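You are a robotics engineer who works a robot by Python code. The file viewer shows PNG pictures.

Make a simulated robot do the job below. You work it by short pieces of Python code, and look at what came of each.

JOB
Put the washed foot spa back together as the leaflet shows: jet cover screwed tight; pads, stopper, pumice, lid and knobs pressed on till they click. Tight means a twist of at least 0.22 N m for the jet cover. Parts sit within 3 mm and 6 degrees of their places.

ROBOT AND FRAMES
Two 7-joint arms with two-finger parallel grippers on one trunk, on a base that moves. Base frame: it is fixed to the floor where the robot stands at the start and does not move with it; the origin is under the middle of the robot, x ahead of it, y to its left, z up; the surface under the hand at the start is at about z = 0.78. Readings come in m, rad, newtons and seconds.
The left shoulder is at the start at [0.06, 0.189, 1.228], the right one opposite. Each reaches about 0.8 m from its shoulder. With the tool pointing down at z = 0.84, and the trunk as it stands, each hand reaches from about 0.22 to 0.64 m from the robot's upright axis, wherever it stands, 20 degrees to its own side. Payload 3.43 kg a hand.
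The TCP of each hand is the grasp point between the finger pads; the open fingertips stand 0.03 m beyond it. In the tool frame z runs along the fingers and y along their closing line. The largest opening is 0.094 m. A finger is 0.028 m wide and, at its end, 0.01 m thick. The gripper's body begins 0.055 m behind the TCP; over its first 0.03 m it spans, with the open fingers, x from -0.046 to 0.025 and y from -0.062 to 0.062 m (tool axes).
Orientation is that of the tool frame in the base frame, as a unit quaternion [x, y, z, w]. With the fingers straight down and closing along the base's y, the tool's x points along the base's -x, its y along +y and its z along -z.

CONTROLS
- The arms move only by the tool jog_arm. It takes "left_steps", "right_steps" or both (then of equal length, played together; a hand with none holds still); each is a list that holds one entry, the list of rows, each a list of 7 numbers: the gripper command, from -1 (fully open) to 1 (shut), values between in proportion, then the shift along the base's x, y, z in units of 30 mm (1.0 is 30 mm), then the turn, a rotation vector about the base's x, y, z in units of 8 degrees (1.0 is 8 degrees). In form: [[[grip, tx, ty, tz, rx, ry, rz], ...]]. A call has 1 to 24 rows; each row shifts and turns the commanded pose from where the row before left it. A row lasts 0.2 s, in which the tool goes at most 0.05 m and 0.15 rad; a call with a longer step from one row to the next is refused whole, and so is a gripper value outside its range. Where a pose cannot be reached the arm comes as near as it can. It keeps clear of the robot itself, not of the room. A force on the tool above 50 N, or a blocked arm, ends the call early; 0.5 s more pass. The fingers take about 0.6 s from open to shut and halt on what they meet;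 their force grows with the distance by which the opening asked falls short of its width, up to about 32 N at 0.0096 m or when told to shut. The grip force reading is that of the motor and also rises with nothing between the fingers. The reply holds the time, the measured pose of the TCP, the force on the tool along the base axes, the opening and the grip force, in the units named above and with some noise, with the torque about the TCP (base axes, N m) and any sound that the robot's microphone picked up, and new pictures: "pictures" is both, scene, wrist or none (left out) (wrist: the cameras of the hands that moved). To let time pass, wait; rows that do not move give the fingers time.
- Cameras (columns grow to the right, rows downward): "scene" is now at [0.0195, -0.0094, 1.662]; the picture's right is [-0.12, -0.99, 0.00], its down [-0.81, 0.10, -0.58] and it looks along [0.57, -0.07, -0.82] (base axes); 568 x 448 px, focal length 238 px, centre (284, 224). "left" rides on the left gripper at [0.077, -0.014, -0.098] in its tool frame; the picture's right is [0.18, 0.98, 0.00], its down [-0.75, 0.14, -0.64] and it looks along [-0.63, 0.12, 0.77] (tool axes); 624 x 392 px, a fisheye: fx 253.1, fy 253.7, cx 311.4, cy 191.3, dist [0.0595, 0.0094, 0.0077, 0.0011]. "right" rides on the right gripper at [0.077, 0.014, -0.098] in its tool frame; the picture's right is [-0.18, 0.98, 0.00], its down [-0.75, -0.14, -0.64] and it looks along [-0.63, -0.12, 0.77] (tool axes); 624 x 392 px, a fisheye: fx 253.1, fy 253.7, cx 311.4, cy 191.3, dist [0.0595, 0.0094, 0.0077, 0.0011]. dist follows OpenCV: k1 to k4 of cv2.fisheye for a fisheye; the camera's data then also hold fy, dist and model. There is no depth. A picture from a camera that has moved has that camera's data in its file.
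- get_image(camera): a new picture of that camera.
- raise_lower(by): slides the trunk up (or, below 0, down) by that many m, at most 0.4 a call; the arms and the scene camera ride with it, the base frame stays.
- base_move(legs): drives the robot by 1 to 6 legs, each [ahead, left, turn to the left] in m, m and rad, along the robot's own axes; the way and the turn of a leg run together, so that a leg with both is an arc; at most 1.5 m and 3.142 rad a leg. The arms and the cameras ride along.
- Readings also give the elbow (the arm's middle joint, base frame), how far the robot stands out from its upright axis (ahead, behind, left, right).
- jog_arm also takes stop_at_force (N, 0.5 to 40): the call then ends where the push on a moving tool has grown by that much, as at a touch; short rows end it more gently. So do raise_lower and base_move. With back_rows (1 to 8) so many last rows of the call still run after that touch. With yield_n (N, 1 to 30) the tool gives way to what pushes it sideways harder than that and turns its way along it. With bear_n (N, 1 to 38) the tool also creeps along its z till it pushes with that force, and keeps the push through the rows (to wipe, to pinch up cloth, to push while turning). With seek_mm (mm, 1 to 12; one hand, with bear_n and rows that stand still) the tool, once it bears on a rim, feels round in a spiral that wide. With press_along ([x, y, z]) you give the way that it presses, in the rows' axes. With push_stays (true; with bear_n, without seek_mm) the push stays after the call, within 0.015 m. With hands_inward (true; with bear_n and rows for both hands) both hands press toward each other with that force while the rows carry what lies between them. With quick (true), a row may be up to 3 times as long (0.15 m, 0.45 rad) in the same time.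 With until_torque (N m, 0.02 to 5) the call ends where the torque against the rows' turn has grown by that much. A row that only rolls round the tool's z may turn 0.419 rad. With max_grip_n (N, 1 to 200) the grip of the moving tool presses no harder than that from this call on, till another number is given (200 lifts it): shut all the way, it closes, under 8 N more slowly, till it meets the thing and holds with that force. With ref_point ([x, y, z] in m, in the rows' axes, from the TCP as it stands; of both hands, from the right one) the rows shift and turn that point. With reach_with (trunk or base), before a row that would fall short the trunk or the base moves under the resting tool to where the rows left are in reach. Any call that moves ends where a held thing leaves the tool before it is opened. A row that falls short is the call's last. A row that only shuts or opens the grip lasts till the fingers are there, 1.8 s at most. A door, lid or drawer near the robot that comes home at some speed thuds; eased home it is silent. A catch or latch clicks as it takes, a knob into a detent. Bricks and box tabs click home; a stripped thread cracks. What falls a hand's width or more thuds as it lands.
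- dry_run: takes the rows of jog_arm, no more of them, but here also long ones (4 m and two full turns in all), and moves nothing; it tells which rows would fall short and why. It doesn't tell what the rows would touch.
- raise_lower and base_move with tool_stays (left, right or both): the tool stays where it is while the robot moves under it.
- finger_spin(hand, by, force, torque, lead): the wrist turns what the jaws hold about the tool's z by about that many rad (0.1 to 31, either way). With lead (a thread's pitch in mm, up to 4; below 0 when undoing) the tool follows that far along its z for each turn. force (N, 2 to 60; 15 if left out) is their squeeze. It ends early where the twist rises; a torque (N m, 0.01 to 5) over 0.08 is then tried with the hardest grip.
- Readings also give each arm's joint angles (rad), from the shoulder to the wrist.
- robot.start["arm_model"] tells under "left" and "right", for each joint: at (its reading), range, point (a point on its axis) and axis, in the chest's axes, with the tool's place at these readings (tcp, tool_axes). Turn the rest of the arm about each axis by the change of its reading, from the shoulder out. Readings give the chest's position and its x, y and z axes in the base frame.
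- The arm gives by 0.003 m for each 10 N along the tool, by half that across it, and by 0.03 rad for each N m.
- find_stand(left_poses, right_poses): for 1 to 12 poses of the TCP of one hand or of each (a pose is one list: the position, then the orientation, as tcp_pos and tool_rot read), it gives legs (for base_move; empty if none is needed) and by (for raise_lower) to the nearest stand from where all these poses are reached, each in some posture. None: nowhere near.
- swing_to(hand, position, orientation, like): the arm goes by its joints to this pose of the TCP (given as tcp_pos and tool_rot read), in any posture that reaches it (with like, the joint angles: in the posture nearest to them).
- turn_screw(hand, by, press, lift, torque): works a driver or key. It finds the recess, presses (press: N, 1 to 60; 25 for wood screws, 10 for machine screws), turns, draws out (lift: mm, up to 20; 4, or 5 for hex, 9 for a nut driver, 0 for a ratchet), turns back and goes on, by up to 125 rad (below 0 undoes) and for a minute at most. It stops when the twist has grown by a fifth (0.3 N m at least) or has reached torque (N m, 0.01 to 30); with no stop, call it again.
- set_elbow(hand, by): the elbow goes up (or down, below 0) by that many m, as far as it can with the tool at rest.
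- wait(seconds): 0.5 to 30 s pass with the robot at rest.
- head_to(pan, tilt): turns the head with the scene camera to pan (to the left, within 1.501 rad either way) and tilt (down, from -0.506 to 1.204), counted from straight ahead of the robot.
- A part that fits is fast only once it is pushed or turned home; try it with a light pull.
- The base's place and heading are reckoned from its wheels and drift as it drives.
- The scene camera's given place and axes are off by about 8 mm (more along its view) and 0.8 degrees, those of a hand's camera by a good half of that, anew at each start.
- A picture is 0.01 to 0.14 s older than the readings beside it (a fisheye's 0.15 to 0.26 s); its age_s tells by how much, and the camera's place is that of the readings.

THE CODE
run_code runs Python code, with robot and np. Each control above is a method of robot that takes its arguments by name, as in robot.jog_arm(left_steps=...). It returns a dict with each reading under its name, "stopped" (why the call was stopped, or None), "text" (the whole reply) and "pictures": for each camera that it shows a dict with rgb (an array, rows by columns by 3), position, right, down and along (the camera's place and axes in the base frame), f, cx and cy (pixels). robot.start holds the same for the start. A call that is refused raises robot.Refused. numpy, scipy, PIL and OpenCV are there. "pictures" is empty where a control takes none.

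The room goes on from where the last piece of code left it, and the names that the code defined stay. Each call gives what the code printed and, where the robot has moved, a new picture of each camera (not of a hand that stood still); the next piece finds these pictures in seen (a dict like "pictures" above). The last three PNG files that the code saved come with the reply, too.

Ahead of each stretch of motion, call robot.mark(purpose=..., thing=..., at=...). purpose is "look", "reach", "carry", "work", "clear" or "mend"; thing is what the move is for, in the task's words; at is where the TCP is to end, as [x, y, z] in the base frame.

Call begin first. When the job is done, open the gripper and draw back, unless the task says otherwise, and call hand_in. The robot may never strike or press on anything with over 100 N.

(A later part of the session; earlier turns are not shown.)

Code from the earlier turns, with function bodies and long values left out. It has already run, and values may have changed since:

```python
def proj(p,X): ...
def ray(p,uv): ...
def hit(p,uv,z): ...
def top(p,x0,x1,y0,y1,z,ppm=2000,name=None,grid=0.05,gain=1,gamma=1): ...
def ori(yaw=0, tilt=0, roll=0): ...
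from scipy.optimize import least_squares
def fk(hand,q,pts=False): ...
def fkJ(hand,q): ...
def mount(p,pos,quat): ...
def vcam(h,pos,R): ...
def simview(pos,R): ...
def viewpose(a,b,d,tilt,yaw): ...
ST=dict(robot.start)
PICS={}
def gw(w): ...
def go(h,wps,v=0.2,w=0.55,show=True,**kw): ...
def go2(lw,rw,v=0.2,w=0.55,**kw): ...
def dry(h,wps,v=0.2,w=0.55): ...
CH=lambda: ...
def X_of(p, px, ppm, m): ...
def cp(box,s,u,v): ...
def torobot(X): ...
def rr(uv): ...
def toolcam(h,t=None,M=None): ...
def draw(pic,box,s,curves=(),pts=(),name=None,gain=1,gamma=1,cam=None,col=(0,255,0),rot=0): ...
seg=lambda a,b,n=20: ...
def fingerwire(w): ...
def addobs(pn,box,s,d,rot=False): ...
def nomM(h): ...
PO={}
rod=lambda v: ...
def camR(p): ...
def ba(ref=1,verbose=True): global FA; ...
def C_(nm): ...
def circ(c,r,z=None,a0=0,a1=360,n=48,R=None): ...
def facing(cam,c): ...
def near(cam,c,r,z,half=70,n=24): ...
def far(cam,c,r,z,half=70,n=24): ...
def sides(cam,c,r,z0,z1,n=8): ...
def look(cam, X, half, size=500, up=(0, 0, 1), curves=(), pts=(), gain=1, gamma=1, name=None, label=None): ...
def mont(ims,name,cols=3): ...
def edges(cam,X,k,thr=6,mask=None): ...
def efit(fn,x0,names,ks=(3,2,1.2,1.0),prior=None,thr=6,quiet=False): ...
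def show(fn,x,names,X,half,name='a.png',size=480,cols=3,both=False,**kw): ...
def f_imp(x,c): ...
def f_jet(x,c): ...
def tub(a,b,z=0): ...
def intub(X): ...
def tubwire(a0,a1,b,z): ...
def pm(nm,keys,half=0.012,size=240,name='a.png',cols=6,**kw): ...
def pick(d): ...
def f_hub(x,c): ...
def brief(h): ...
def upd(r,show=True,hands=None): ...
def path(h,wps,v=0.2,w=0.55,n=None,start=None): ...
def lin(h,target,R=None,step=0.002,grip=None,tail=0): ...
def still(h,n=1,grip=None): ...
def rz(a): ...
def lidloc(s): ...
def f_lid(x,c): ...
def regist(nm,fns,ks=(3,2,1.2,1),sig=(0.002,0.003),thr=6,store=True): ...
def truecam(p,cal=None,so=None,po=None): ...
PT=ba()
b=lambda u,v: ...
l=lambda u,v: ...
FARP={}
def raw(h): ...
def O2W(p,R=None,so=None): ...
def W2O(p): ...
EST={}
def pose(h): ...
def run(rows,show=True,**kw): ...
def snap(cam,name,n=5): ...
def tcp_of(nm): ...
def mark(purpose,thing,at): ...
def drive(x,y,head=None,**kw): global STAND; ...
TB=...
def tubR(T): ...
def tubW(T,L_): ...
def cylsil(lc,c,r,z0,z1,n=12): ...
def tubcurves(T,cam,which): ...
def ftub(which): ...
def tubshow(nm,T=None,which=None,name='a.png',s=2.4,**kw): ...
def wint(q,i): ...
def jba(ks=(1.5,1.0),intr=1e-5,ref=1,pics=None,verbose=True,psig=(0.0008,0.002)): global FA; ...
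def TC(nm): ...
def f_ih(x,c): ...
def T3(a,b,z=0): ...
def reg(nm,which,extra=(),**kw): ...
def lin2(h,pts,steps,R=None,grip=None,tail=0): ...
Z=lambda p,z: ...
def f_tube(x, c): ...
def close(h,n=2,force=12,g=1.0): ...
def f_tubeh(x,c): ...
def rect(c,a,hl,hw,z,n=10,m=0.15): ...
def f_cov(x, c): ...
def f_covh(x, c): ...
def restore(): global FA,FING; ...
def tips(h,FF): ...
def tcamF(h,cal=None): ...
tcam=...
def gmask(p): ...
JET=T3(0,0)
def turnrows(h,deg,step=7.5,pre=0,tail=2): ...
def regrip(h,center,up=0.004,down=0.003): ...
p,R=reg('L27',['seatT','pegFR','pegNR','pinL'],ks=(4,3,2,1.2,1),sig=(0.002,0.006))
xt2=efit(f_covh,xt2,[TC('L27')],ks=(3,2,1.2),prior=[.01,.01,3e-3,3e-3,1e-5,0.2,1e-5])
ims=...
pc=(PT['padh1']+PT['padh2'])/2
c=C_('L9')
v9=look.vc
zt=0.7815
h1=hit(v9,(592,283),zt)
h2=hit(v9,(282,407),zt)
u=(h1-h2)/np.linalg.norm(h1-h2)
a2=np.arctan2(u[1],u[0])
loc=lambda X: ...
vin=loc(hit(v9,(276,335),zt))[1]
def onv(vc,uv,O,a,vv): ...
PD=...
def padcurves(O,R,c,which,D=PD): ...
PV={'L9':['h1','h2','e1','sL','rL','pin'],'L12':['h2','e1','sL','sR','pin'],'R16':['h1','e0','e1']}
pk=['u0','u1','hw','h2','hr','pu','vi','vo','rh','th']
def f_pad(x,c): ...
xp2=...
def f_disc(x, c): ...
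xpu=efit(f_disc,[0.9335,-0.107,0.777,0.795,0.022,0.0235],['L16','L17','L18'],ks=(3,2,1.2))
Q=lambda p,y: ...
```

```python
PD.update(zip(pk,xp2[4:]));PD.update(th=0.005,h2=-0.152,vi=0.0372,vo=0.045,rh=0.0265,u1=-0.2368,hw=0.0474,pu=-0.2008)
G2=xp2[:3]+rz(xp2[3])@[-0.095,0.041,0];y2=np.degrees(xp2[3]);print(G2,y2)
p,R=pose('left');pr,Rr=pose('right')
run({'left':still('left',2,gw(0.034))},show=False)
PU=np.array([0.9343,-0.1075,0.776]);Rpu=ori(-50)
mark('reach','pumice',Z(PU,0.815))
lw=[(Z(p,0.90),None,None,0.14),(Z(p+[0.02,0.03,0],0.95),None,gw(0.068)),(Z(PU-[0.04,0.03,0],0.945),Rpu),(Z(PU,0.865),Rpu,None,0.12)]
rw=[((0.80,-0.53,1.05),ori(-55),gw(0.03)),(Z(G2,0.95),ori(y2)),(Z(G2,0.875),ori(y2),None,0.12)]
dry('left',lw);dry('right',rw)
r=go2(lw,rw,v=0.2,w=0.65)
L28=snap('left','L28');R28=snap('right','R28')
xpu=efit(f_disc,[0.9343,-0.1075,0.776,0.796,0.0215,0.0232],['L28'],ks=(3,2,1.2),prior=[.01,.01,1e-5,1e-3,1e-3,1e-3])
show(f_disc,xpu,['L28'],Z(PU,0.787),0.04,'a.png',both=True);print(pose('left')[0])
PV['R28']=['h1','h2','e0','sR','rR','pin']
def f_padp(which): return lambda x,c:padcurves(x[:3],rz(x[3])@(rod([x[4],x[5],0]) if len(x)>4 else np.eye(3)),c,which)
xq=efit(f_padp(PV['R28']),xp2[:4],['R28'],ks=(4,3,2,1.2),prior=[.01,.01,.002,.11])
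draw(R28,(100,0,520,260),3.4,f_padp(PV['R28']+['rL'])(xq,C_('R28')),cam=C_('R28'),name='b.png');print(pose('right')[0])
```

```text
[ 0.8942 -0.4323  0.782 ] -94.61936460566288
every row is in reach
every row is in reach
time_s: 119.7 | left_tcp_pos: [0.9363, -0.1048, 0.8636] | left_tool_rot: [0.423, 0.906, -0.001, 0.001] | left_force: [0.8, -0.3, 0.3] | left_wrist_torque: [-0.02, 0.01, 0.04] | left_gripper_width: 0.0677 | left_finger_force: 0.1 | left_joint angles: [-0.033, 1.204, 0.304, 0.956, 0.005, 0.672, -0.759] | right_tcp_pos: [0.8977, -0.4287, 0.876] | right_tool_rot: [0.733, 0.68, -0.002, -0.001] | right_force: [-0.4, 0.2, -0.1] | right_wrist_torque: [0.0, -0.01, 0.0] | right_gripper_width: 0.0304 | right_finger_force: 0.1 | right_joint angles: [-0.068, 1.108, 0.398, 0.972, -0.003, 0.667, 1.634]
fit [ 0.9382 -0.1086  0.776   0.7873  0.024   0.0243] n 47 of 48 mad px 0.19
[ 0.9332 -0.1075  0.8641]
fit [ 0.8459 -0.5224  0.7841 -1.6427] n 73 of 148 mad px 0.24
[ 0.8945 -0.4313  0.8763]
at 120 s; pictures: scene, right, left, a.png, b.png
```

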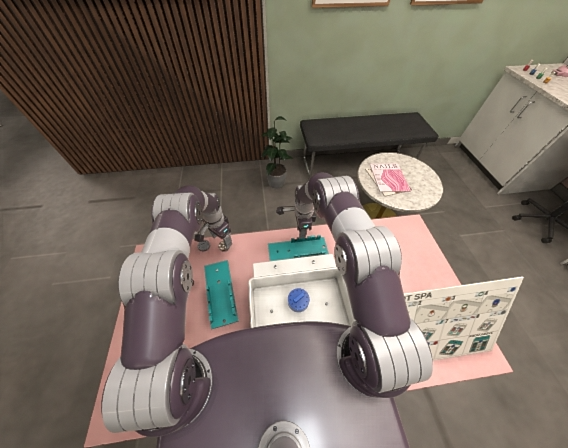

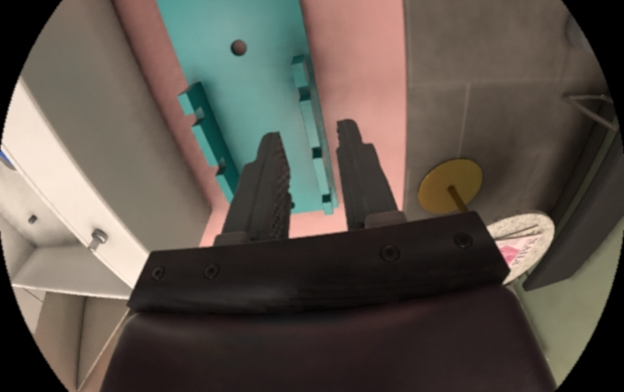

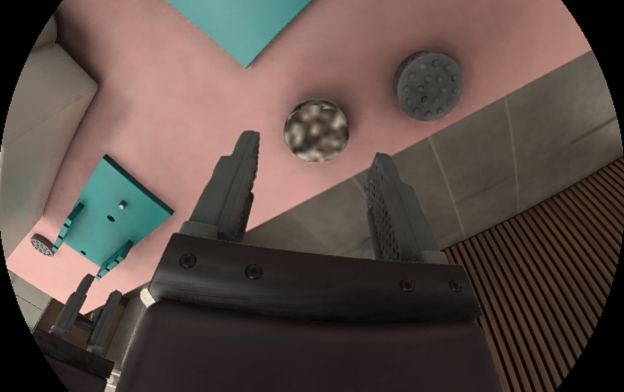

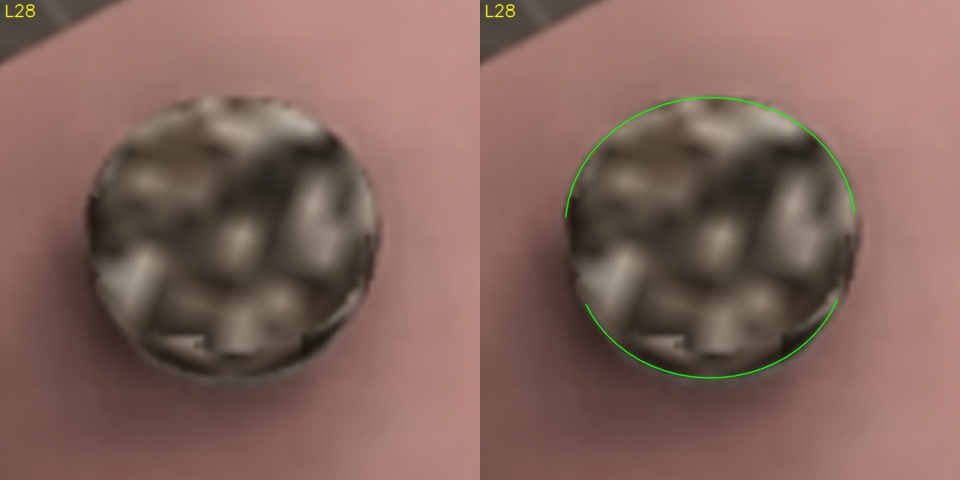

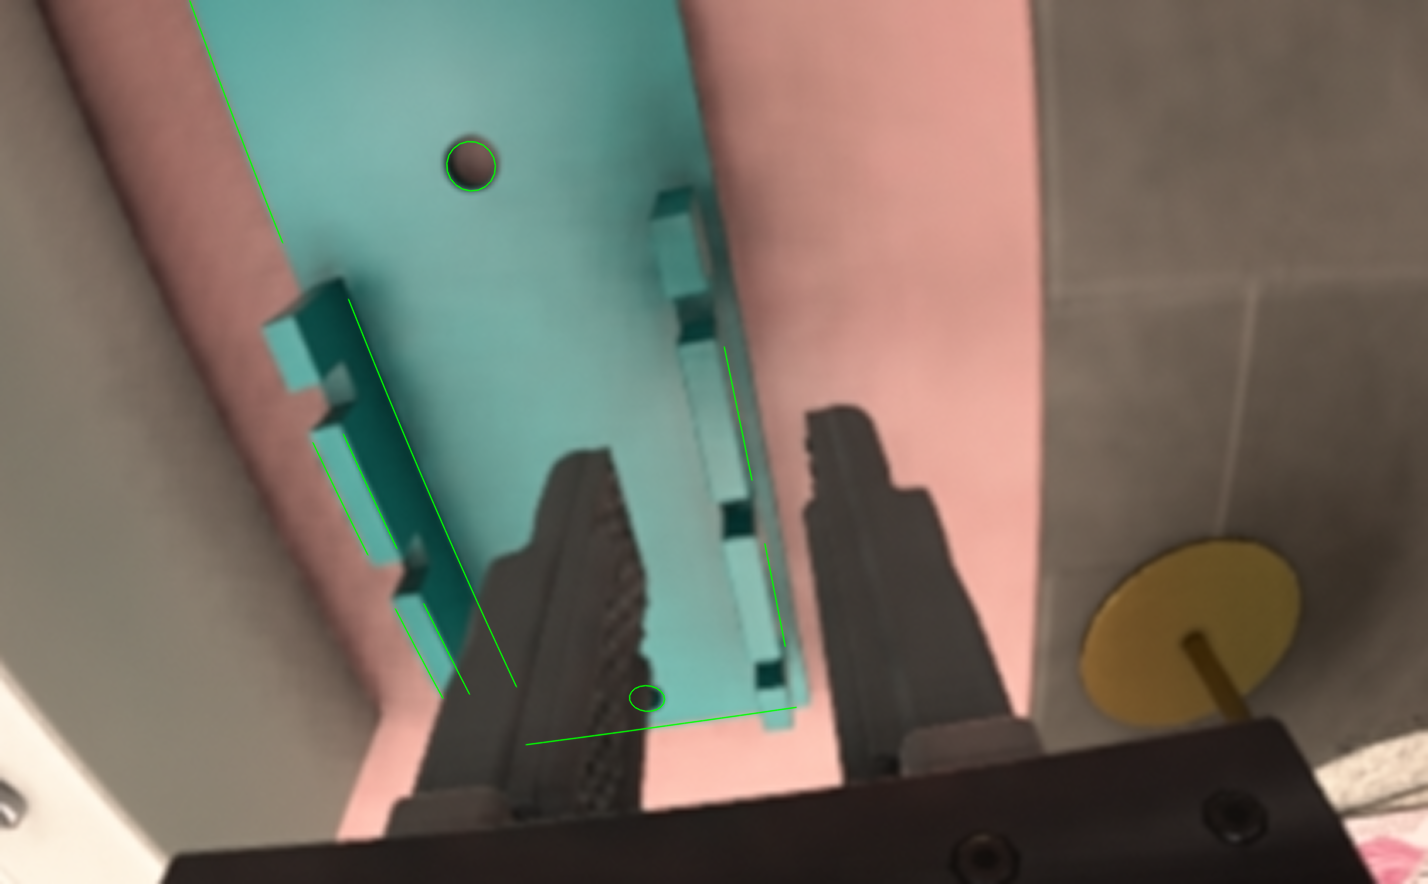

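```python
_pc=padcurves
def padcurves(O,R,c,which,D=None):
    D=D or PD;out=_pc(O,R,c,[w for w in which if w[0]!='t'],D);ex=[];q=(c['position']-O)@R
    for s,t in((1,'L'),(-1,'R')):
        if 't'+t in which:
            es=[D['ra']]+[D['n0']+k*D['nd']+sg*D['nw']/2 for k in range(3) for sg in(1,-1)]+[D['rb']]
            for k in range(4):
                a,b=es[2*k],es[2*k+1]
                for uu in(a,b):
                    # only the edge that faces the camera (dark face below it), or the rail's far end
                    if (uu==b)==(q[0]<uu): ex+=[seg([uu,s*(D['vi']+0.0015),D['rh']],[uu,s*(D['vo']-0.0015),D['rh']],5)]
                if k in(1,2):
                    for vv in(D['vi'],D['vo']): ex+=[seg([a-0.003,s*vv,D['rh']],[b+0.003,s*vv,D['rh']],8)]
        if 'f'+t in which: ex+=[seg([D['ra']-0.005,s*D['vi'],0],[D['rb']+0.005,s*D['vi'],0],16)]
        if 'b'+t in which: ex+=[seg([D['rb'],s*(D['vi']+0.0015),0],[D['rb'],s*(D['vo']-0.0015),0],5)]
    return out+[X@R.T+O for X in ex]
PV={'L9':['h1','h2','e1','sL','tL','fL','pin'],'R16':['h1','e0','e1'],'R28':['h2','e0','sR','sL','tR','tL','fR','bL'],'L28':['h2','h1','e1','sL','sR','pin']}
pk=['u0','u1','hw','hr','pu','vi','vo','rh','ra','rb','n0','nd','nw','th']
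xp2=np.r_[xp2[:4],[PD[k] for k in pk]]
for it in range(2):
    for nm in['R28','L28']: regist(nm,[(f_pad,xp2)],sig=(0.001,0.002),thr=4)
    xp2=efit(f_pad,xp2,list(PV),ks=(2,1.2),prior=[.01,.01,.003,.11]+[0.001]*len(pk),thr=4)
PD.update(zip(pk,xp2[4:]));print(PD)
draw(R28,(100,0,520,260),3.4,f_pad(xp2,C_('R28')),cam=C_('R28'),name='b.png')
def f_pum(x,c): # x,y,z0(base bottom),zs0,zs1,rb,rs
    el=np.arctan2(np.linalg.norm(c['position'][:2]-x[:2]),c['position'][2]-x[3])
    return [far(c,x,x[6]-0.0004,x[4]-0.0004,88),near(c,x,x[6],x[3],80)]+([near(c,x,x[5],x[2],55)] if el>0.45 else [])
for nm in['L16','L17']: regist(nm,[(f_padp(['e1','sL','sR','pin']),np.r_[PT['padh1'][:2],0.782,np.arctan2(*(PT['padh1']-PT['padh2'])[[1,0]])]),],store=False)
xpu=efit(f_pum,[0.9345,-0.1075,0.776,0.785,0.796,0.0215,0.0237],['L16','L17','L18','L28'],ks=(2,1.5,1.2),prior=[.01,.01,1e-3,2e-3,2e-3,1e-3,1e-3])
xpu1=efit(f_pum,xpu,['L28'],ks=(2,1.2),prior=[.01,.01]+[1e-5]*4+[1e-3])
show(f_pum,xpu,['L16','L17','L18','L28'],Z(PU,0.787),0.035,'a.png',cols=4,size=380)
EST['left']=tcp_of('L28');EST['right']=tcp_of('R28');print(EST['left'][0],EST['right'][0])
```

```text
Traceback (most recent call last):
  File "code71", line 22, in <module>
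    for nm in['R28','L28']: regist(nm,[(f_pad,xp2)],sig=(0.001,0.002),thr=4)
                            ~~~~~~^^^^^^^^^^^^^^^^^^^^^^^^^^^^^^^^^^^^^^^^^^
  File "code31", line 25, in regist
    c=truecam(p,po=po);Xs=[X for f,x in fns for X in f(x,c)];es=[edges(c,X,k,thr,mk_) for X in Xs];uv,nn,ok=[np.concatenate([e_[i] for e_ in es]) for i in range(3)];Xa=np.concatenate(Xs)
                                                     ~^^^^^
  File "code69", line 24, in f_pad
    D=dict(PD);D.update(zip(pk,x[4:]));return padcurves(x[:3],rz(x[3]),c,PV[c['name']],D)
                                                                            ~^^^^^^^^
KeyError: 'name'
at 120 s; pictures: none, as the robot has not moved
```

```python
def regist(nm,fns,ks=(3,2,1.2,1),sig=(0.002,0.003),thr=6,store=True):
    p=PICS[nm];po=np.zeros(6) if nm not in PO else PO[nm].copy();mk_=gmask(p);sg=np.r_[[sig[0]]*3,[sig[1]]*3]
    for k in ks:
        c=truecam(p,po=po);c['name']=nm;Xs=[X for f,x in fns for X in f(x,c)];es=[edges(c,X,k,thr,mk_) for X in Xs];uv,nn,ok=[np.concatenate([e_[i] for e_ in es]) for i in range(3)];Xa=np.concatenate(Xs)
        res=lambda q:np.r_[((proj(truecam(p,po=q),Xa)-uv)*nn).sum(1)[ok],1.0*q/sg]
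        po=least_squares(res,po,loss='cauchy',f_scale=0.35*max(1,k/1.5),x_scale=0.001).x
    if store: PO[nm]=po
    c=truecam(p,po=po);out=None
    if p['cam']!='scene':
        tc=tcam(p['cam']);Rt=c['_C']@tc['_C'].T;out=c['position']-Rt@tc['position']
        print(nm,'n',ok.sum(),'/',len(ok),'mad',np.median(np.abs(res(po)[:-6])).round(2),'tcp',out,'po mm,mrad',(po*1000).round(1))
    return out
for it in range(2):
    for nm in['R28','L28']: regist(nm,[(f_pad,xp2)],sig=(0.001,0.002),thr=4)
    xp2=efit(f_pad,xp2,list(PV),ks=(2,1.2),prior=[.01,.01,.003,.11]+[0.001]*len(pk),thr=4)
PD.update(zip(pk,xp2[4:]));print({k:round(float(v),4) for k,v in PD.items()})
draw(R28,(100,0,520,260),3.4,f_pad(xp2,C_('R28')),cam=C_('R28'),name='b.png')
def f_pum(x,c): # x,y,z0(base bottom),zs0,zs1,rb,rs
    el=np.arctan2(np.linalg.norm(c['position'][:2]-x[:2]),c['position'][2]-x[3])
    return [far(c,x,x[6]-0.0004,x[4]-0.0004,88),near(c,x,x[6],x[3],80)]+([near(c,x,x[5],x[2],55)] if el>0.45 else [])
xpu=efit(f_pum,[0.9345,-0.1075,0.776,0.785,0.796,0.0215,0.0237],['L16','L17','L18','L28'],ks=(2,1.5,1.2),prior=[.01,.01,1e-3,2e-3,2e-3,1e-3,1e-3])
xpu1=efit(f_pum,xpu,['L28'],ks=(2,1.2),prior=[.01,.01]+[1e-5]*4+[1e-3])
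show(f_pum,xpu,['L16','L17','L18','L28'],Z(PU,0.787),0.035,'a.png',cols=4,size=380)
EST['left']=tcp_of('L28');EST['right']=tcp_of('R28');print(EST['left'][0],EST['right'][0])
```

```text
R28 n 111 / 193 mad 0.28 tcp [ 0.8966 -0.4326  0.8726] po mm,mrad [ 4.5 -0.8 -4.6 -7.2 19.7 -8.4]
L28 n 84 / 108 mad 0.19 tcp [ 0.9346 -0.1142  0.8613] po mm,mrad [ 1.4 -6.8 -2.8  0.6 -0.1 -0.1]
fit [ 0.8457 -0.5235  0.7824 -1.6514  0.0122 -0.2372  0.0474  0.0053 -0.2006  0.0365  0.0439  0.0273 -0.007  -0.137  -0.0273 -0.0449  0.0087  0.0052] n 426 of 513 mad px 0.18
R28 n 137 / 193 mad 0.19 tcp [ 0.8949 -0.4323  0.8735] po mm,mrad [ 0.5 -0.5 -3.2 -6.3 -0.  -2.7]
L28 n 89 / 108 mad 0.19 tcp [ 0.9347 -0.1134  0.8616] po mm,mrad [ 1.5 -5.9 -2.5 -0.  -0.  -0.1]
fit [ 0.8457 -0.5233  0.7825 -1.6512  0.0123 -0.237   0.0473  0.0055 -0.2003  0.0363  0.0435  0.0276 -0.007  -0.137  -0.0273 -0.0449  0.0087  0.0056] n 432 of 513 mad px 0.19
{'u0': 0.0123, 'u1': -0.237, 'hw': 0.0473, 'th': 0.0056, 'h2': -0.152, 'hr': 0.0055, 'pu': -0.2003, 'pr': 0.0038, 'ph': 0.007, 'vi': 0.0363, 'vo': 0.0435, 'rh': 0.0276, 'ra': -0.007, 'rb': -0.137, 'n0': -0.0273, 'nd': -0.0449, 'nw': 0.0087, 'nf': 0.015}
fit [ 0.934  -0.1068  0.776   0.7855  0.7957  0.0229  0.0236] n 207 of 264 mad px 0.38
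fit [ 0.9335 -0.107   0.776   0.7855  0.7957  0.0229  0.0235] n 28 of 48 mad px 0.35
[ 0.9347 -0.1134  0.8616] [ 0.8949 -0.4323  0.8735]
at 120 s; pictures: b.png, a.png
```

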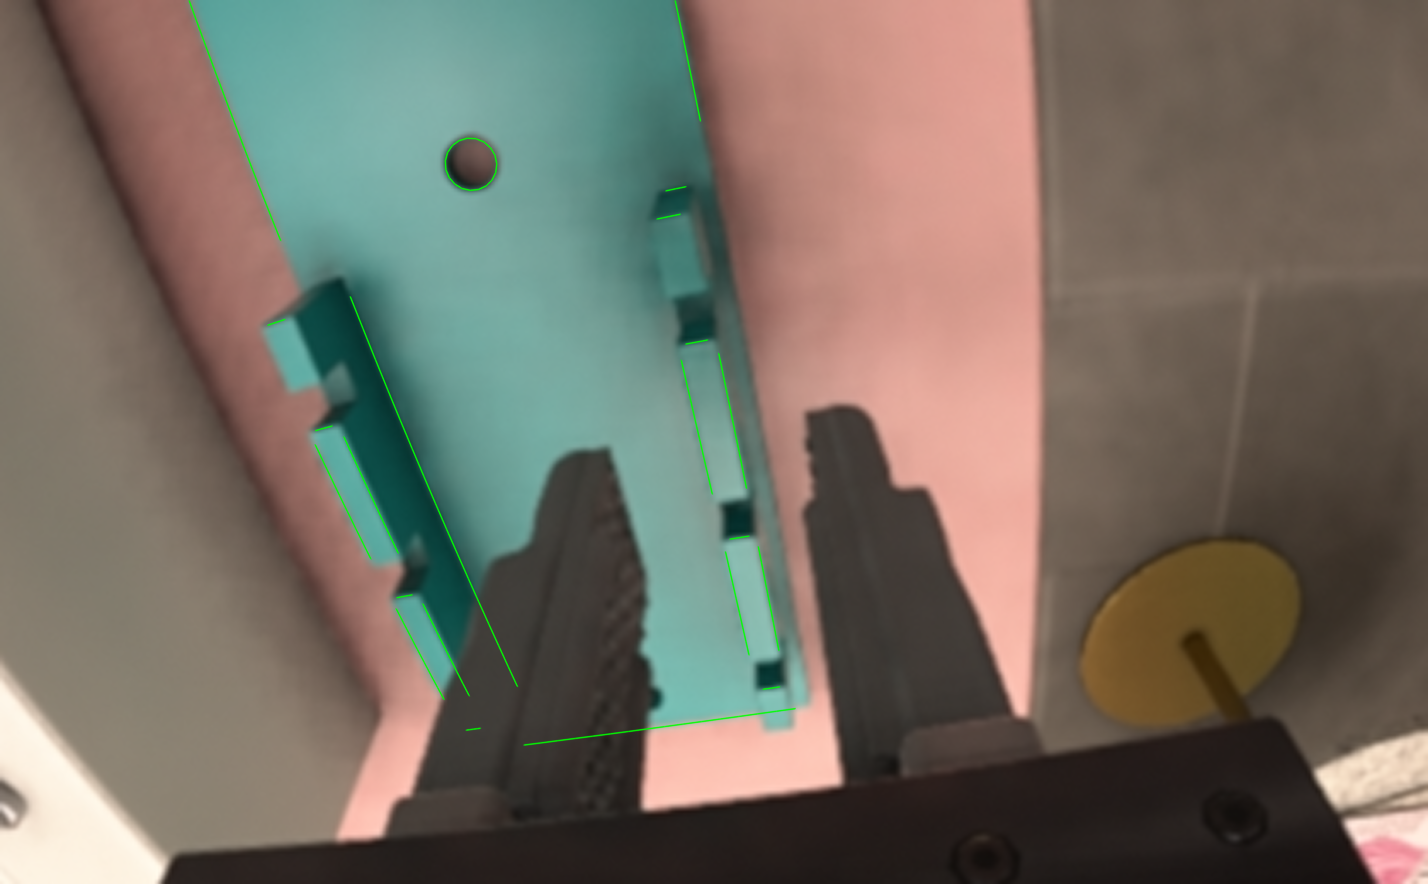

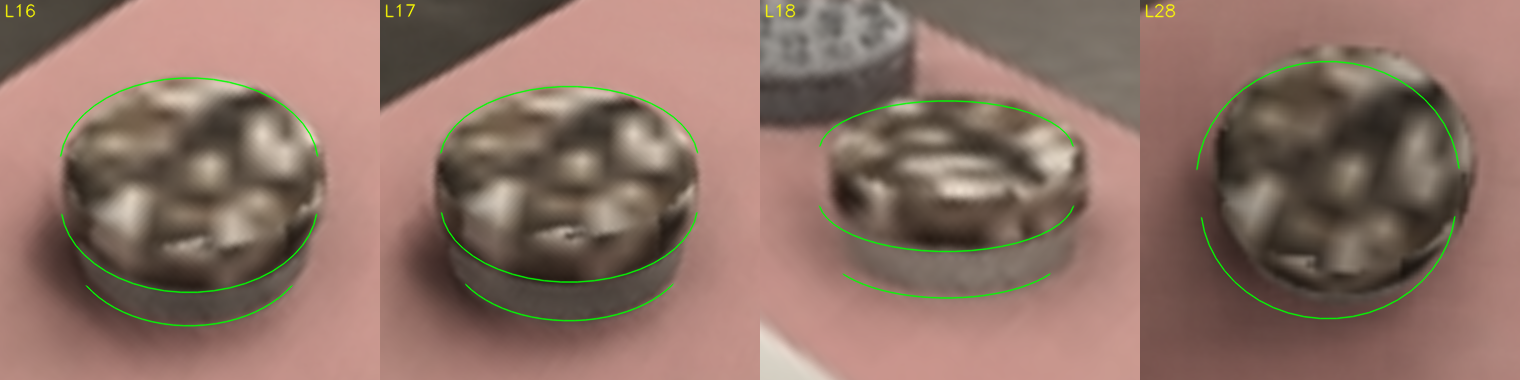

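```python
PO.pop('L28');EST['left']=tcp_of('L28')
xpu1=efit(f_pum,[0.9345,-0.1065,0.776,0.787,0.7975,0.0215,0.0237],['L28'],ks=(3,2,1.2),prior=[.01,.01]+[1e-5]*4+[1e-3])
show(f_pum,xpu1,['L28'],Z(PU,0.787),0.035,'a.png')
G2=xp2[:3]+rz(xp2[3])@[-0.0947,0.040,0];y2=np.degrees(xp2[3]);Rr=ori(y2)
tl=Z(xpu1,0.815)-Rpu.apply([0.002,0.0007,0]);tr=Z(G2,xp2[2]+0.0385)-Rr.apply([0.002,0,0]);print(tl,tr)
r=go2([(Z(tl,0.83),Rpu),(tl,Rpu,None,0.04)],[(Z(tr,0.835),Rr),(tr,Rr,None,0.04)],v=0.08)
```

```text
fit [ 0.9345 -0.1058  0.776   0.787   0.7975  0.0215  0.0232] n 57 of 72 mad px 0.35
[ 0.9352 -0.1078  0.815 ] [ 0.893  -0.4341  0.821 ]
time_s: 122.0 | left_tcp_pos: [0.9379, -0.1041, 0.8177] | left_tool_rot: [0.419, 0.908, 0.002, -0.001] | left_force: [0.0, 0.6, -1.3] | left_wrist_torque: [0.01, 0.01, -0.01] | left_gripper_width: 0.0677 | left_finger_force: 0.0 | left_joint angles: [-0.037, 1.377, 0.264, 0.826, -0.009, 0.672, -0.737] | right_tcp_pos: [0.8981, -0.4315, 0.8224] | right_tool_rot: [0.734, 0.679, 0.002, -0.002] | right_force: [-0.6, 0.6, 0.1] | right_wrist_torque: [0.0, 0.01, 0.01] | right_gripper_width: 0.0304 | right_finger_force: 0.1 | right_joint angles: [-0.063, 1.274, 0.375, 0.862, 0.009, 0.627, 1.618]
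at 122 s; pictures: scene, right, left, a.png
```

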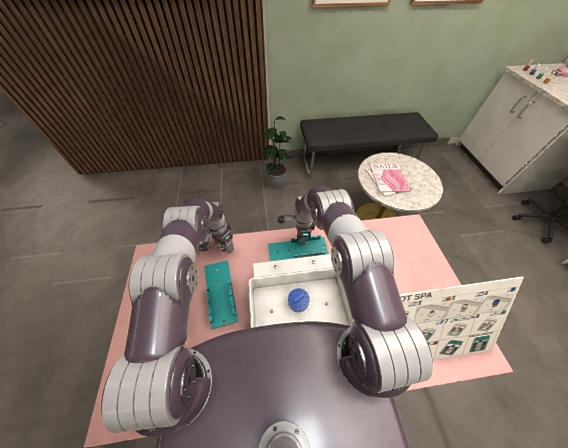

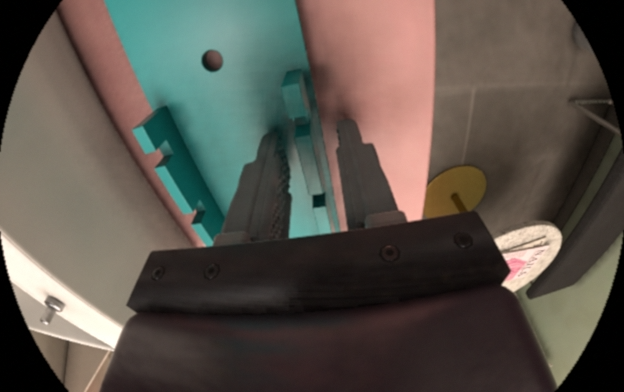

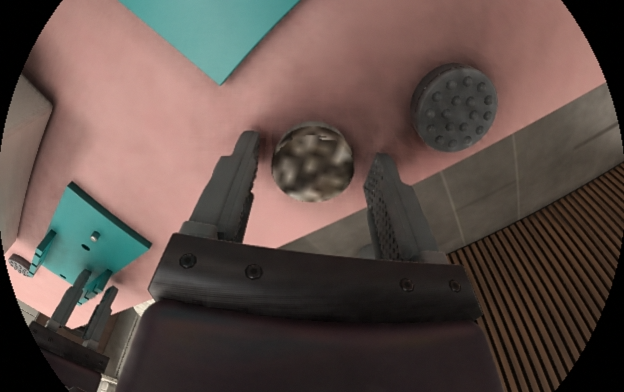

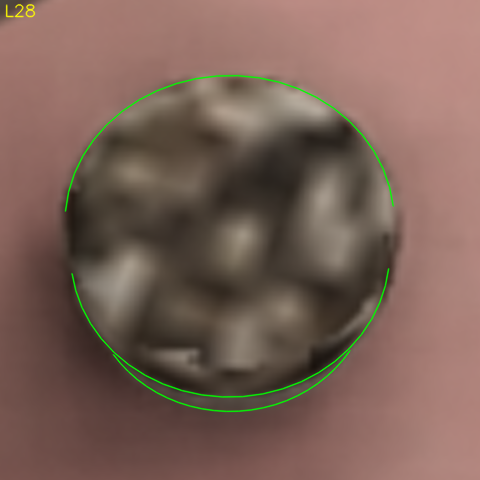

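```python
L29=snap('left','L29');R29=snap('right','R29');pl,Rl=pose('left');pr,Rr=pose('right')
x=efit(f_pum,[-0.002,-0.001,0.776-pl[2],0.787-pl[2],0.7975-pl[2],0.0215,0.0237],[TC('L29')],ks=(3,2,1.2),prior=[.01,.01]+[1e-5]*4+[1e-3]) if False else None
def f_pumh(x,c): return [far(c,x,x[6]-0.0004,x[4]-0.0004,88),near(c,x,x[6],x[3],80),near(c,x,x[5],x[2],50)]
x=efit(f_pumh,[-0.002,-0.001,0.776-pl[2],0.787-pl[2],0.7975-pl[2],0.0215,0.0237],[TC('L29')],ks=(3,2,1.2),prior=[.01,.01]+[1e-3]*5)
show(f_pumh,x,[TC('L29')],[0,0,-0.03],0.04,'a.png',both=True,size=600,gain=1.3)
wP=['h2','sR','sL','tR','tL','fR','bL']
xq=efit(f_padp(wP),[0.0947,-0.04,-0.039,0,0,0],[TC('R29')],ks=(6,4,3,2,1.2),prior=[.01,.01,.005,.11,.01,.01],thr=4)
draw(R29,(100,0,520,260),3.4,f_padp(wP)(xq,TC('R29')),cam=TC('R29'),name='b.png')
```

```text
fit [-0.0011 -0.0006 -0.0409 -0.0315 -0.0201  0.0217  0.0231] n 63 of 72 mad px 0.16
Traceback (most recent call last):
  File "code74", line 8, in <module>
    xq=efit(f_padp(wP),[0.0947,-0.04,-0.039,0,0,0],[TC('R29')],ks=(6,4,3,2,1.2),prior=[.01,.01,.005,.11,.01,.01],thr=4)
  File "code19", line 59, in efit
    s=least_squares(res,x,loss='cauchy',f_scale=0.35*max(1,k/1.5),x_scale=np.minimum(prior,0.001)*np.where(prior>0.1,1000,1));x=s.x
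  File "code19", line 58, in res
    def res(x): return np.concatenate([(((proj(c,np.concatenate(fn(x,c)))-uv)*nn).sum(1))[ok] for c,(uv,nn,ok) in zip(cams,ms)]+[0.3*(x-x00)/prior])
                                          ~~~~~~~~~~~~~~~~~~~~~~~~~~~~~~~^~~
ValueError: operands could not be broadcast together with shapes (167,2) (177,2)
at 122 s; pictures: a.png
```

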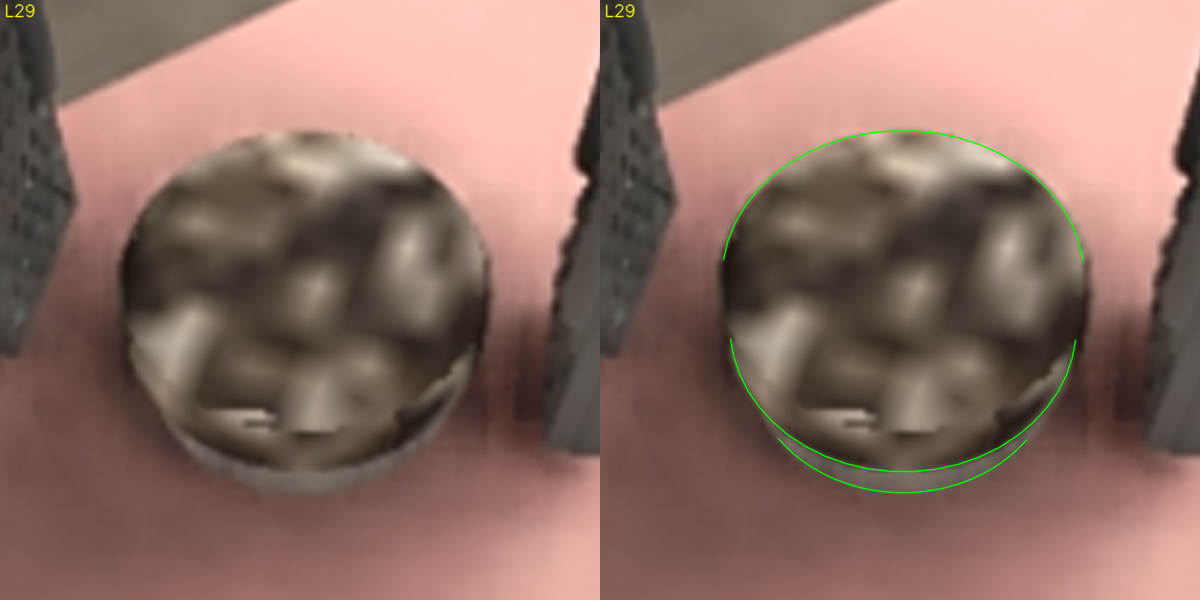

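```python
def padcurves(O,R,c,which,D=None):
    D=D or PD;q=(c['position']-O)@R;lc={'position':q};out=[]
    if 'h1' in which: out+=[circ([0,0,0],D['hr'],n=20)]
    if 'h2' in which: out+=[circ([D['h2'],0,0],D['hr'],n=20)]
    if 'e0' in which: z=-D['th']*(q[0]>D['u0']);out+=[seg([D['u0'],-0.043,z],[D['u0'],0.043,z],16)]
    if 'e1' in which: z=-D['th']*(q[0]<D['u1']);out+=[seg([D['u1'],-0.043,z],[D['u1'],0.043,z],16)]
    if 'E1' in which: out+=[seg([D['u1'],-0.043,0],[D['u1'],0.043,0],16)]
    if 'E0' in which: out+=[seg([D['u0'],-0.043,0],[D['u0'],0.043,0],16)]
    es=[D['ra']]+[D['n0']+k*D['nd']+sg*D['nw']/2 for k in range(3) for sg in(1,-1)]+[D['rb']]
    for s,t in((1,'L'),(-1,'R')):
        z=-D['th']*(s*q[1]>D['hw']+0.03)
        if 's'+t in which: out+=[seg([D['u1']+0.004,s*D['hw'],z],[D['rb']-0.012,s*D['hw'],z],24)]
        if 't'+t in which:
            for k in range(4):
                a,b=es[2*k],es[2*k+1];uu=b if q[0]<(a+b)/2 else a
                out+=[seg([uu,s*(D['vi']+0.0015),D['rh']],[uu,s*(D['vo']-0.0015),D['rh']],5)]
                if k in(1,2):
                    for vv in(D['vi'],D['vo']): out+=[seg([a-0.003,s*vv,D['rh']],[b+0.003,s*vv,D['rh']],8)]
        if 'f'+t in which: out+=[seg([D['ra']-0.005,s*D['vi'],0],[D['rb']+0.005,s*D['vi'],0],16)]
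        if 'b'+t in which: out+=[seg([D['rb'],s*(D['vi']+0.0015),0],[D['rb'],s*(D['vo']-0.0015),0],5)]
    if 'pin' in which: out+=[near(lc,(D['pu'],0),D['pr'],0,80,10),far(lc,(D['pu'],0),D['pr'],D['ph'],80,10)]
    return [X@R.T+O for X in out]
def efit(fn,x0,names,ks=(3,2,1.2,1.0),prior=None,thr=6,quiet=False):
    cams=[C_(nm) if isinstance(nm,str) else nm for nm in names];masks=[gmask(PICS[c['name']]) for c in cams]
    x=np.array(x0,float);x00=x.copy();prior=np.full(len(x),0.02) if prior is None else np.array(prior,float)
    for k in ks:
        ms=[]
        for c,m in zip(cams,masks):
            es=[edges(c,X,k,thr,m) for X in fn(x,c)];ms.append([np.concatenate([e_[i] for e_ in es]) for i in range(3)])
        def res(x): return np.concatenate([(((proj(c,np.concatenate(fn(x,c)))-uv)*nn).sum(1))[ok] for c,(uv,nn,ok) in zip(cams,ms)]+[0.5*(x-x00)/prior])
        fs=0.35*max(1,k/1.2)
        for it in range(6):
            r=res(x);J=np.array([(res(x+1e-6*e_)-r)/1e-6 for e_ in np.eye(len(x))]).T;w=1/(1+(r/(fs*(3 if it==0 else 1)))**2);w[-len(x):]=1
            x=x-np.linalg.solve(J.T@(J*w[:,None]),J.T@(w*r))
    r=res(x)[:-len(x)]
    if not quiet: print('fit',x,'n',len(r),'of',sum(len(m[2]) for m in ms),'mad px',np.median(np.abs(r)).round(2) if len(r) else None)
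    return x
xq=efit(f_padp(wP),[0.0935,-0.04,-0.039,0,0,0],[TC('R29')],ks=(5,4,3,2,1.2),prior=[.01,.01,.005,.03,.005,.005],thr=4)
draw(R29,(100,0,520,260),3.4,f_padp(wP)(xq,TC('R29')),cam=TC('R29'),name='b.png')
```

```text
fit [ 0.0921 -0.0411 -0.037   0.0005  0.0018 -0.0006] n 128 of 193 mad px 0.23
at 122 s; pictures: b.png
```

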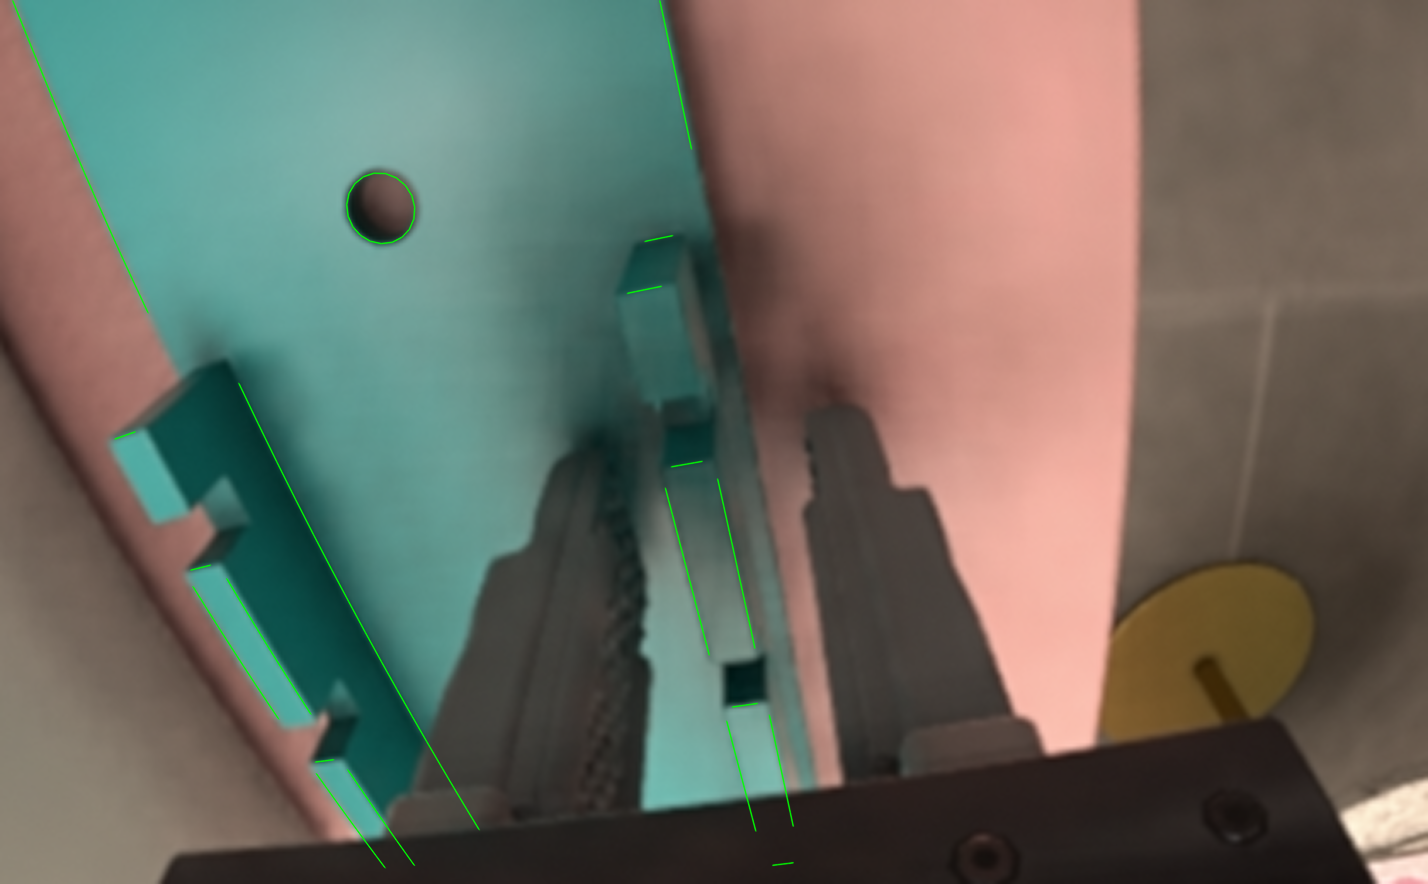

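```python
dl=Rl.apply([0,-0.001,0])/0.03;dr=Rr.apply([0,-0.001,0])/0.03
r=run({'left':[[1.0,dl[0],dl[1],0,0,0,0]]+still('left',4,1.0),'right':[[1.0,dr[0],dr[1],0,0,0,0]]+still('right',4,1.0)},max_grip_n=200)
L30=snap('left','L30');R30=snap('right','R30');pl,Rl=pose('left');pr,Rr=pose('right')
xpl=efit(f_pumh,x+[0,0.0013,0,0,0,0,0],[TC('L30')],ks=(3,2,1.2),prior=[.01,.01]+[1e-3]*5)
xq=efit(f_padp(wP),xq+[0,0.001,0,0,0,0],[TC('R30')],ks=(3,2,1.2),prior=[.01,.01,.005,.03,.005,.005],thr=4)
mark('carry','pumice and pad',T3(TB['pa'],0,0.08))
r=go2([(Z(pl,0.86),None,None,0.1),(Z(pl,0.94),)],[(Z(pr,0.86),None,None,0.08),(Z(pr,0.985),)],v=0.16)
L31=snap('left','L31');R31=snap('right','R31')
xpl=efit(f_pumh,xpl,[TC('L31')],ks=(3,2,1.2),prior=[.01,.01]+[1e-3]*5)
xq=efit(f_padp(wP),xq,[TC('R31')],ks=(4,3,2,1.2),prior=[.01,.01,.005,.03,.03,.03],thr=4)
draw(R31,(100,0,520,260),3.4,f_padp(wP)(xq,TC('R31')),cam=TC('R31'),name='b.png')
show(f_pumh,xpl,[TC('L31')],[0,0,-0.03],0.04,'a.png',both=True,size=600,gain=1.3)
```

```text
time_s: 123.1 | left_tcp_pos: [0.9372, -0.1061, 0.8165] | left_tool_rot: [0.419, 0.908, 0.002, -0.003] | left_force: [-0.3, 0.2, 0.0] | left_mean force: [0.06, 0.16, -0.28] | left_wrist_torque: [0.0, 0.02, -0.01] | left_gripper_width: 0.0463 | left_finger_force: 32.0 | left_joint angles: [-0.038, 1.379, 0.262, 0.824, -0.009, 0.675, -0.735] | right_tcp_pos: [0.8963, -0.4313, 0.822] | right_tool_rot: [0.734, 0.679, 0.002, -0.002] | right_force: [-0.3, 0.5, 1.1] | right_mean force: [-0.32, 0.06, 0.51] | right_wrist_torque: [0.09, -0.03, 0.01] | right_gripper_width: 0.0074 | right_finger_force: 31.9 | right_joint angles: [-0.063, 1.272, 0.377, 0.866, 0.007, 0.625, 1.62]
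fit [-0.0007  0.0009 -0.0408 -0.0312 -0.0205  0.022   0.0235] n 52 of 72 mad px 0.16
fit [ 0.092  -0.0402 -0.0367 -0.0032 -0.0011  0.0005] n 106 of 193 mad px 0.22
time_s: 125.4 | left_tcp_pos: [0.9383, -0.1063, 0.9401] | left_tool_rot: [0.419, 0.908, 0.002, -0.003] | left_force: [0.9, 0.1, -0.3] | left_wrist_torque: [-0.01, 0.01, 0.03] | left_gripper_width: 0.0463 | left_finger_force: 31.6 | left_joint angles: [-0.038, 1.009, 0.305, 1.072, -0.007, 0.757, -0.737] | right_tcp_pos: [0.8968, -0.4306, 0.9859] | right_tool_rot: [0.734, 0.679, 0.002, -0.001] | right_force: [-0.2, 0.5, -2.0] | right_wrist_torque: [-0.03, -0.08, -0.03] | right_gripper_width: 0.0074 | right_finger_force: 32.1 | right_joint angles: [-0.063, 0.822, 0.393, 1.14, 0.005, 0.782, 1.621]
fit [-0.0007  0.0008 -0.0407 -0.0312 -0.0204  0.022   0.0234] n 60 of 72 mad px 0.17
fit [ 0.0919 -0.0406 -0.0372 -0.0084 -0.0126  0.0026] n 102 of 193 mad px 0.16
at 125 s; pictures: scene, right, left, b.png, a.png
```

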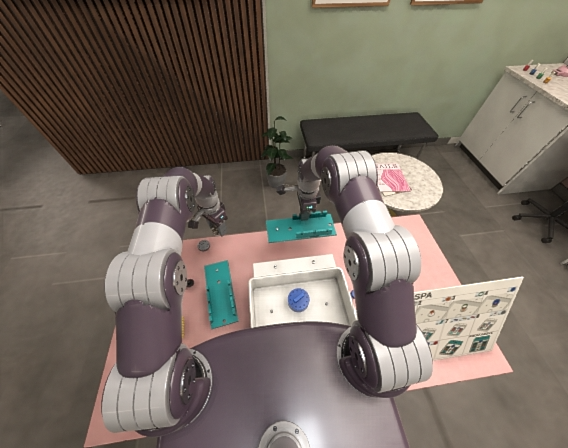

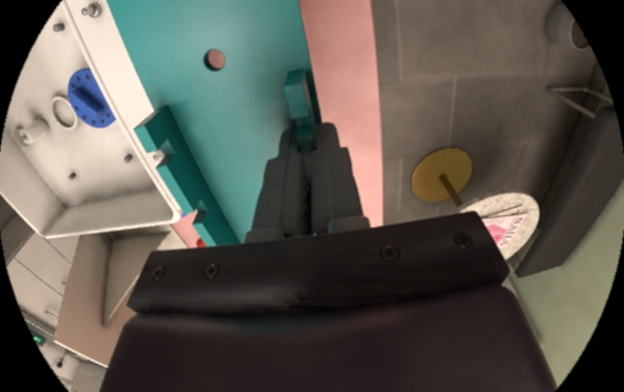

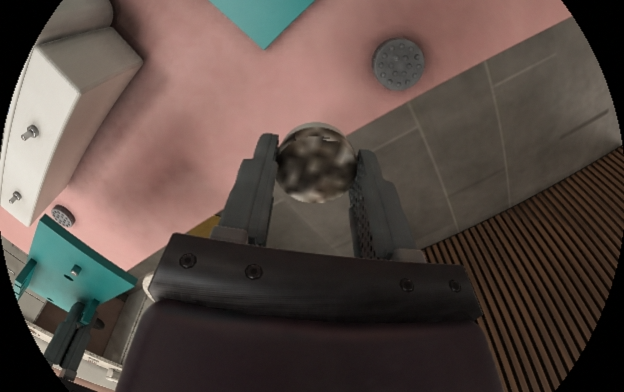

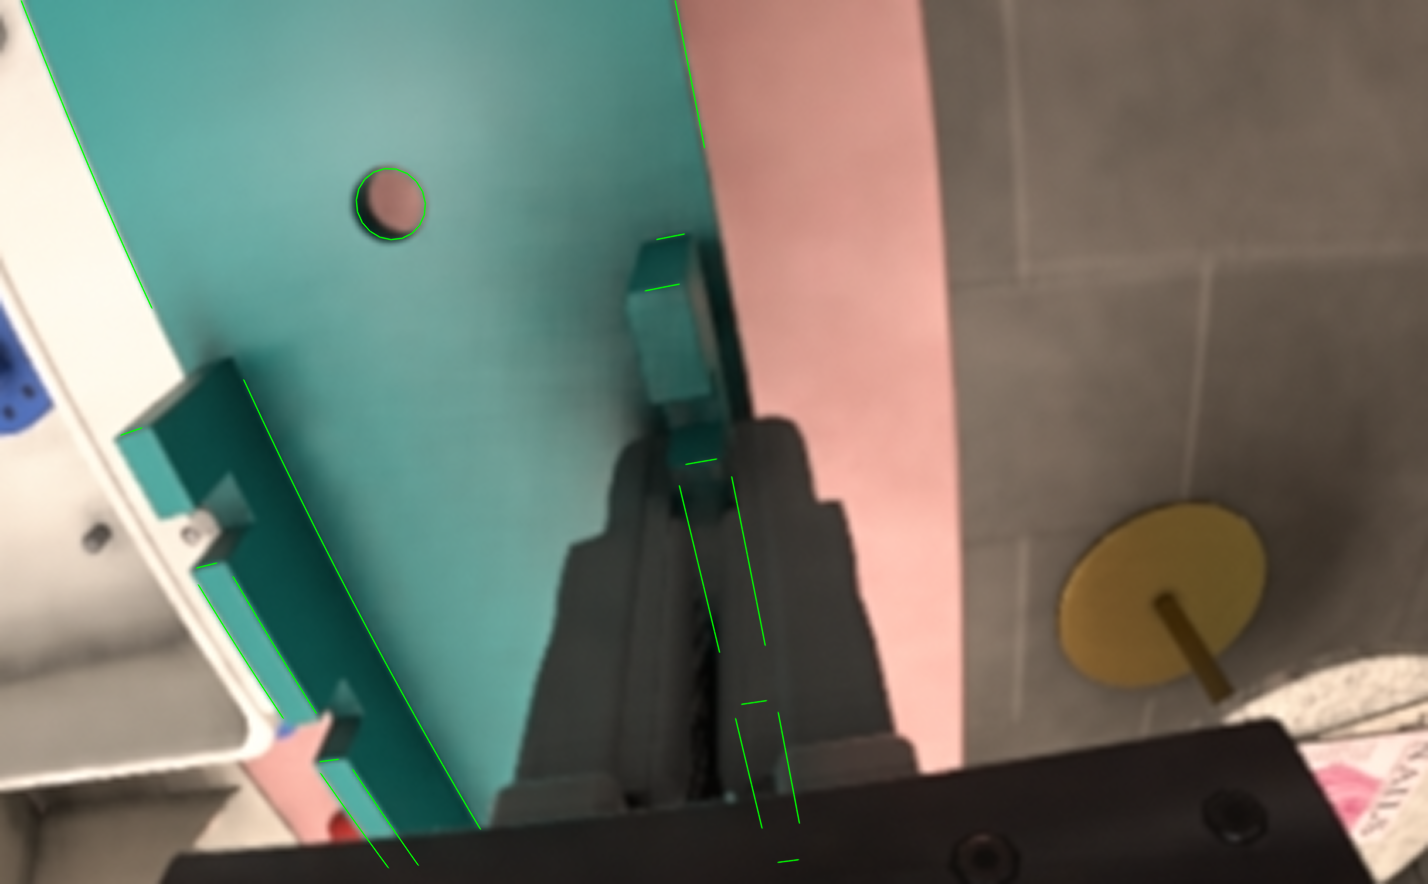

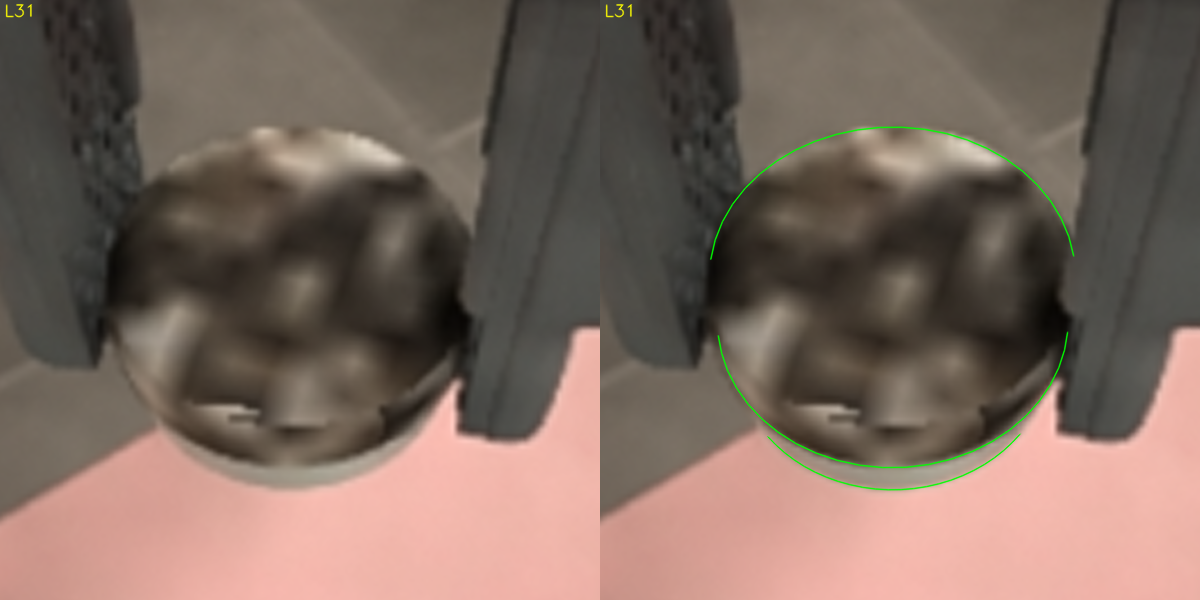

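```python
POST=T3(TB['pa'],0,TB['ph']);print(POST)
NEAR=(0.195,-0.222);bw=O2W([*ST['robot x, y, heading'][:2],0]);dv=np.array([NEAR[0]-bw[0],NEAR[1]-bw[1],0]);print(dv)
lw=[((0.80,-0.19,0.965),),(Z(POST,0.955)-dv,Rpu)];rw=[((0.86,-0.62,0.99),)]
dry('left',lw);dry('right',rw)
r=go2(lw,rw,v=0.2)
r=drive(*NEAR)
L32=snap('left','L32');R32=snap('right','R32');S32=snap('scene','S32')
def f_covw(x,c): return [near(c,JET,0.0387,JET[2]+0.0005,55),far(c,JET,0.0382,JET[2]+0.034,60)]
w32=['seatT','post','drain','pegNR','pegFR']
tubshow('L32',which=w32,name='a.png')
```

```text
[ 0.4726 -0.3412  0.8339]
[-0.1559  0.0048  0.    ]
every row is in reach
every row is in reach
time_s: 128.7 | left_tcp_pos: [0.6308, -0.3434, 0.953] | left_tool_rot: [0.422, 0.906, -0.001, 0.003] | left_force: [0.4, -0.5, -0.1] | left_wrist_torque: [0.02, 0.01, -0.04] | left_gripper_width: 0.0462 | left_finger_force: 32.2 | left_joint angles: [-0.899, 0.504, 0.623, 1.684, -0.002, 0.323, 0.113] | right_tcp_pos: [0.8625, -0.6184, 0.9898] | right_tool_rot: [0.734, 0.679, 0.002, -0.001] | right_force: [0.3, 0.5, -0.8] | right_wrist_torque: [-0.01, -0.06, 0.01] | right_gripper_width: 0.0074 | right_finger_force: 32.0 | right_joint angles: [0.318, 0.843, 0.372, 1.107, 0.007, 0.817, 1.241]
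time_s: 130.6 | left_tcp_pos: [0.4735, -0.3378, 0.9529] | left_tool_rot: [0.421, 0.907, -0.001, 0.001] | left_force: [-0.9, -0.5, 0.8] | left_wrist_torque: [0.0, -0.05, 0.0] | left_gripper_width: 0.0462 | left_finger_force: 31.7 | left_joint angles: [-0.899, 0.508, 0.621, 1.681, 0.0, 0.326, 0.112] | right_tcp_pos: [0.7075, -0.6121, 0.9913] | right_tool_rot: [0.732, 0.681, 0.003, -0.001] | right_force: [0.6, -0.2, -1.4] | right_wrist_torque: [-0.03, -0.06, -0.04] | right_gripper_width: 0.0074 | right_finger_force: 32.1 | right_joint angles: [0.319, 0.841, 0.372, 1.108, 0.007, 0.817, 1.241]
[0.199, -0.2251, -0.081] [0.1997, -0.2249, 1.2272] None
at 131 s; pictures: scene, right, left, a.png
```

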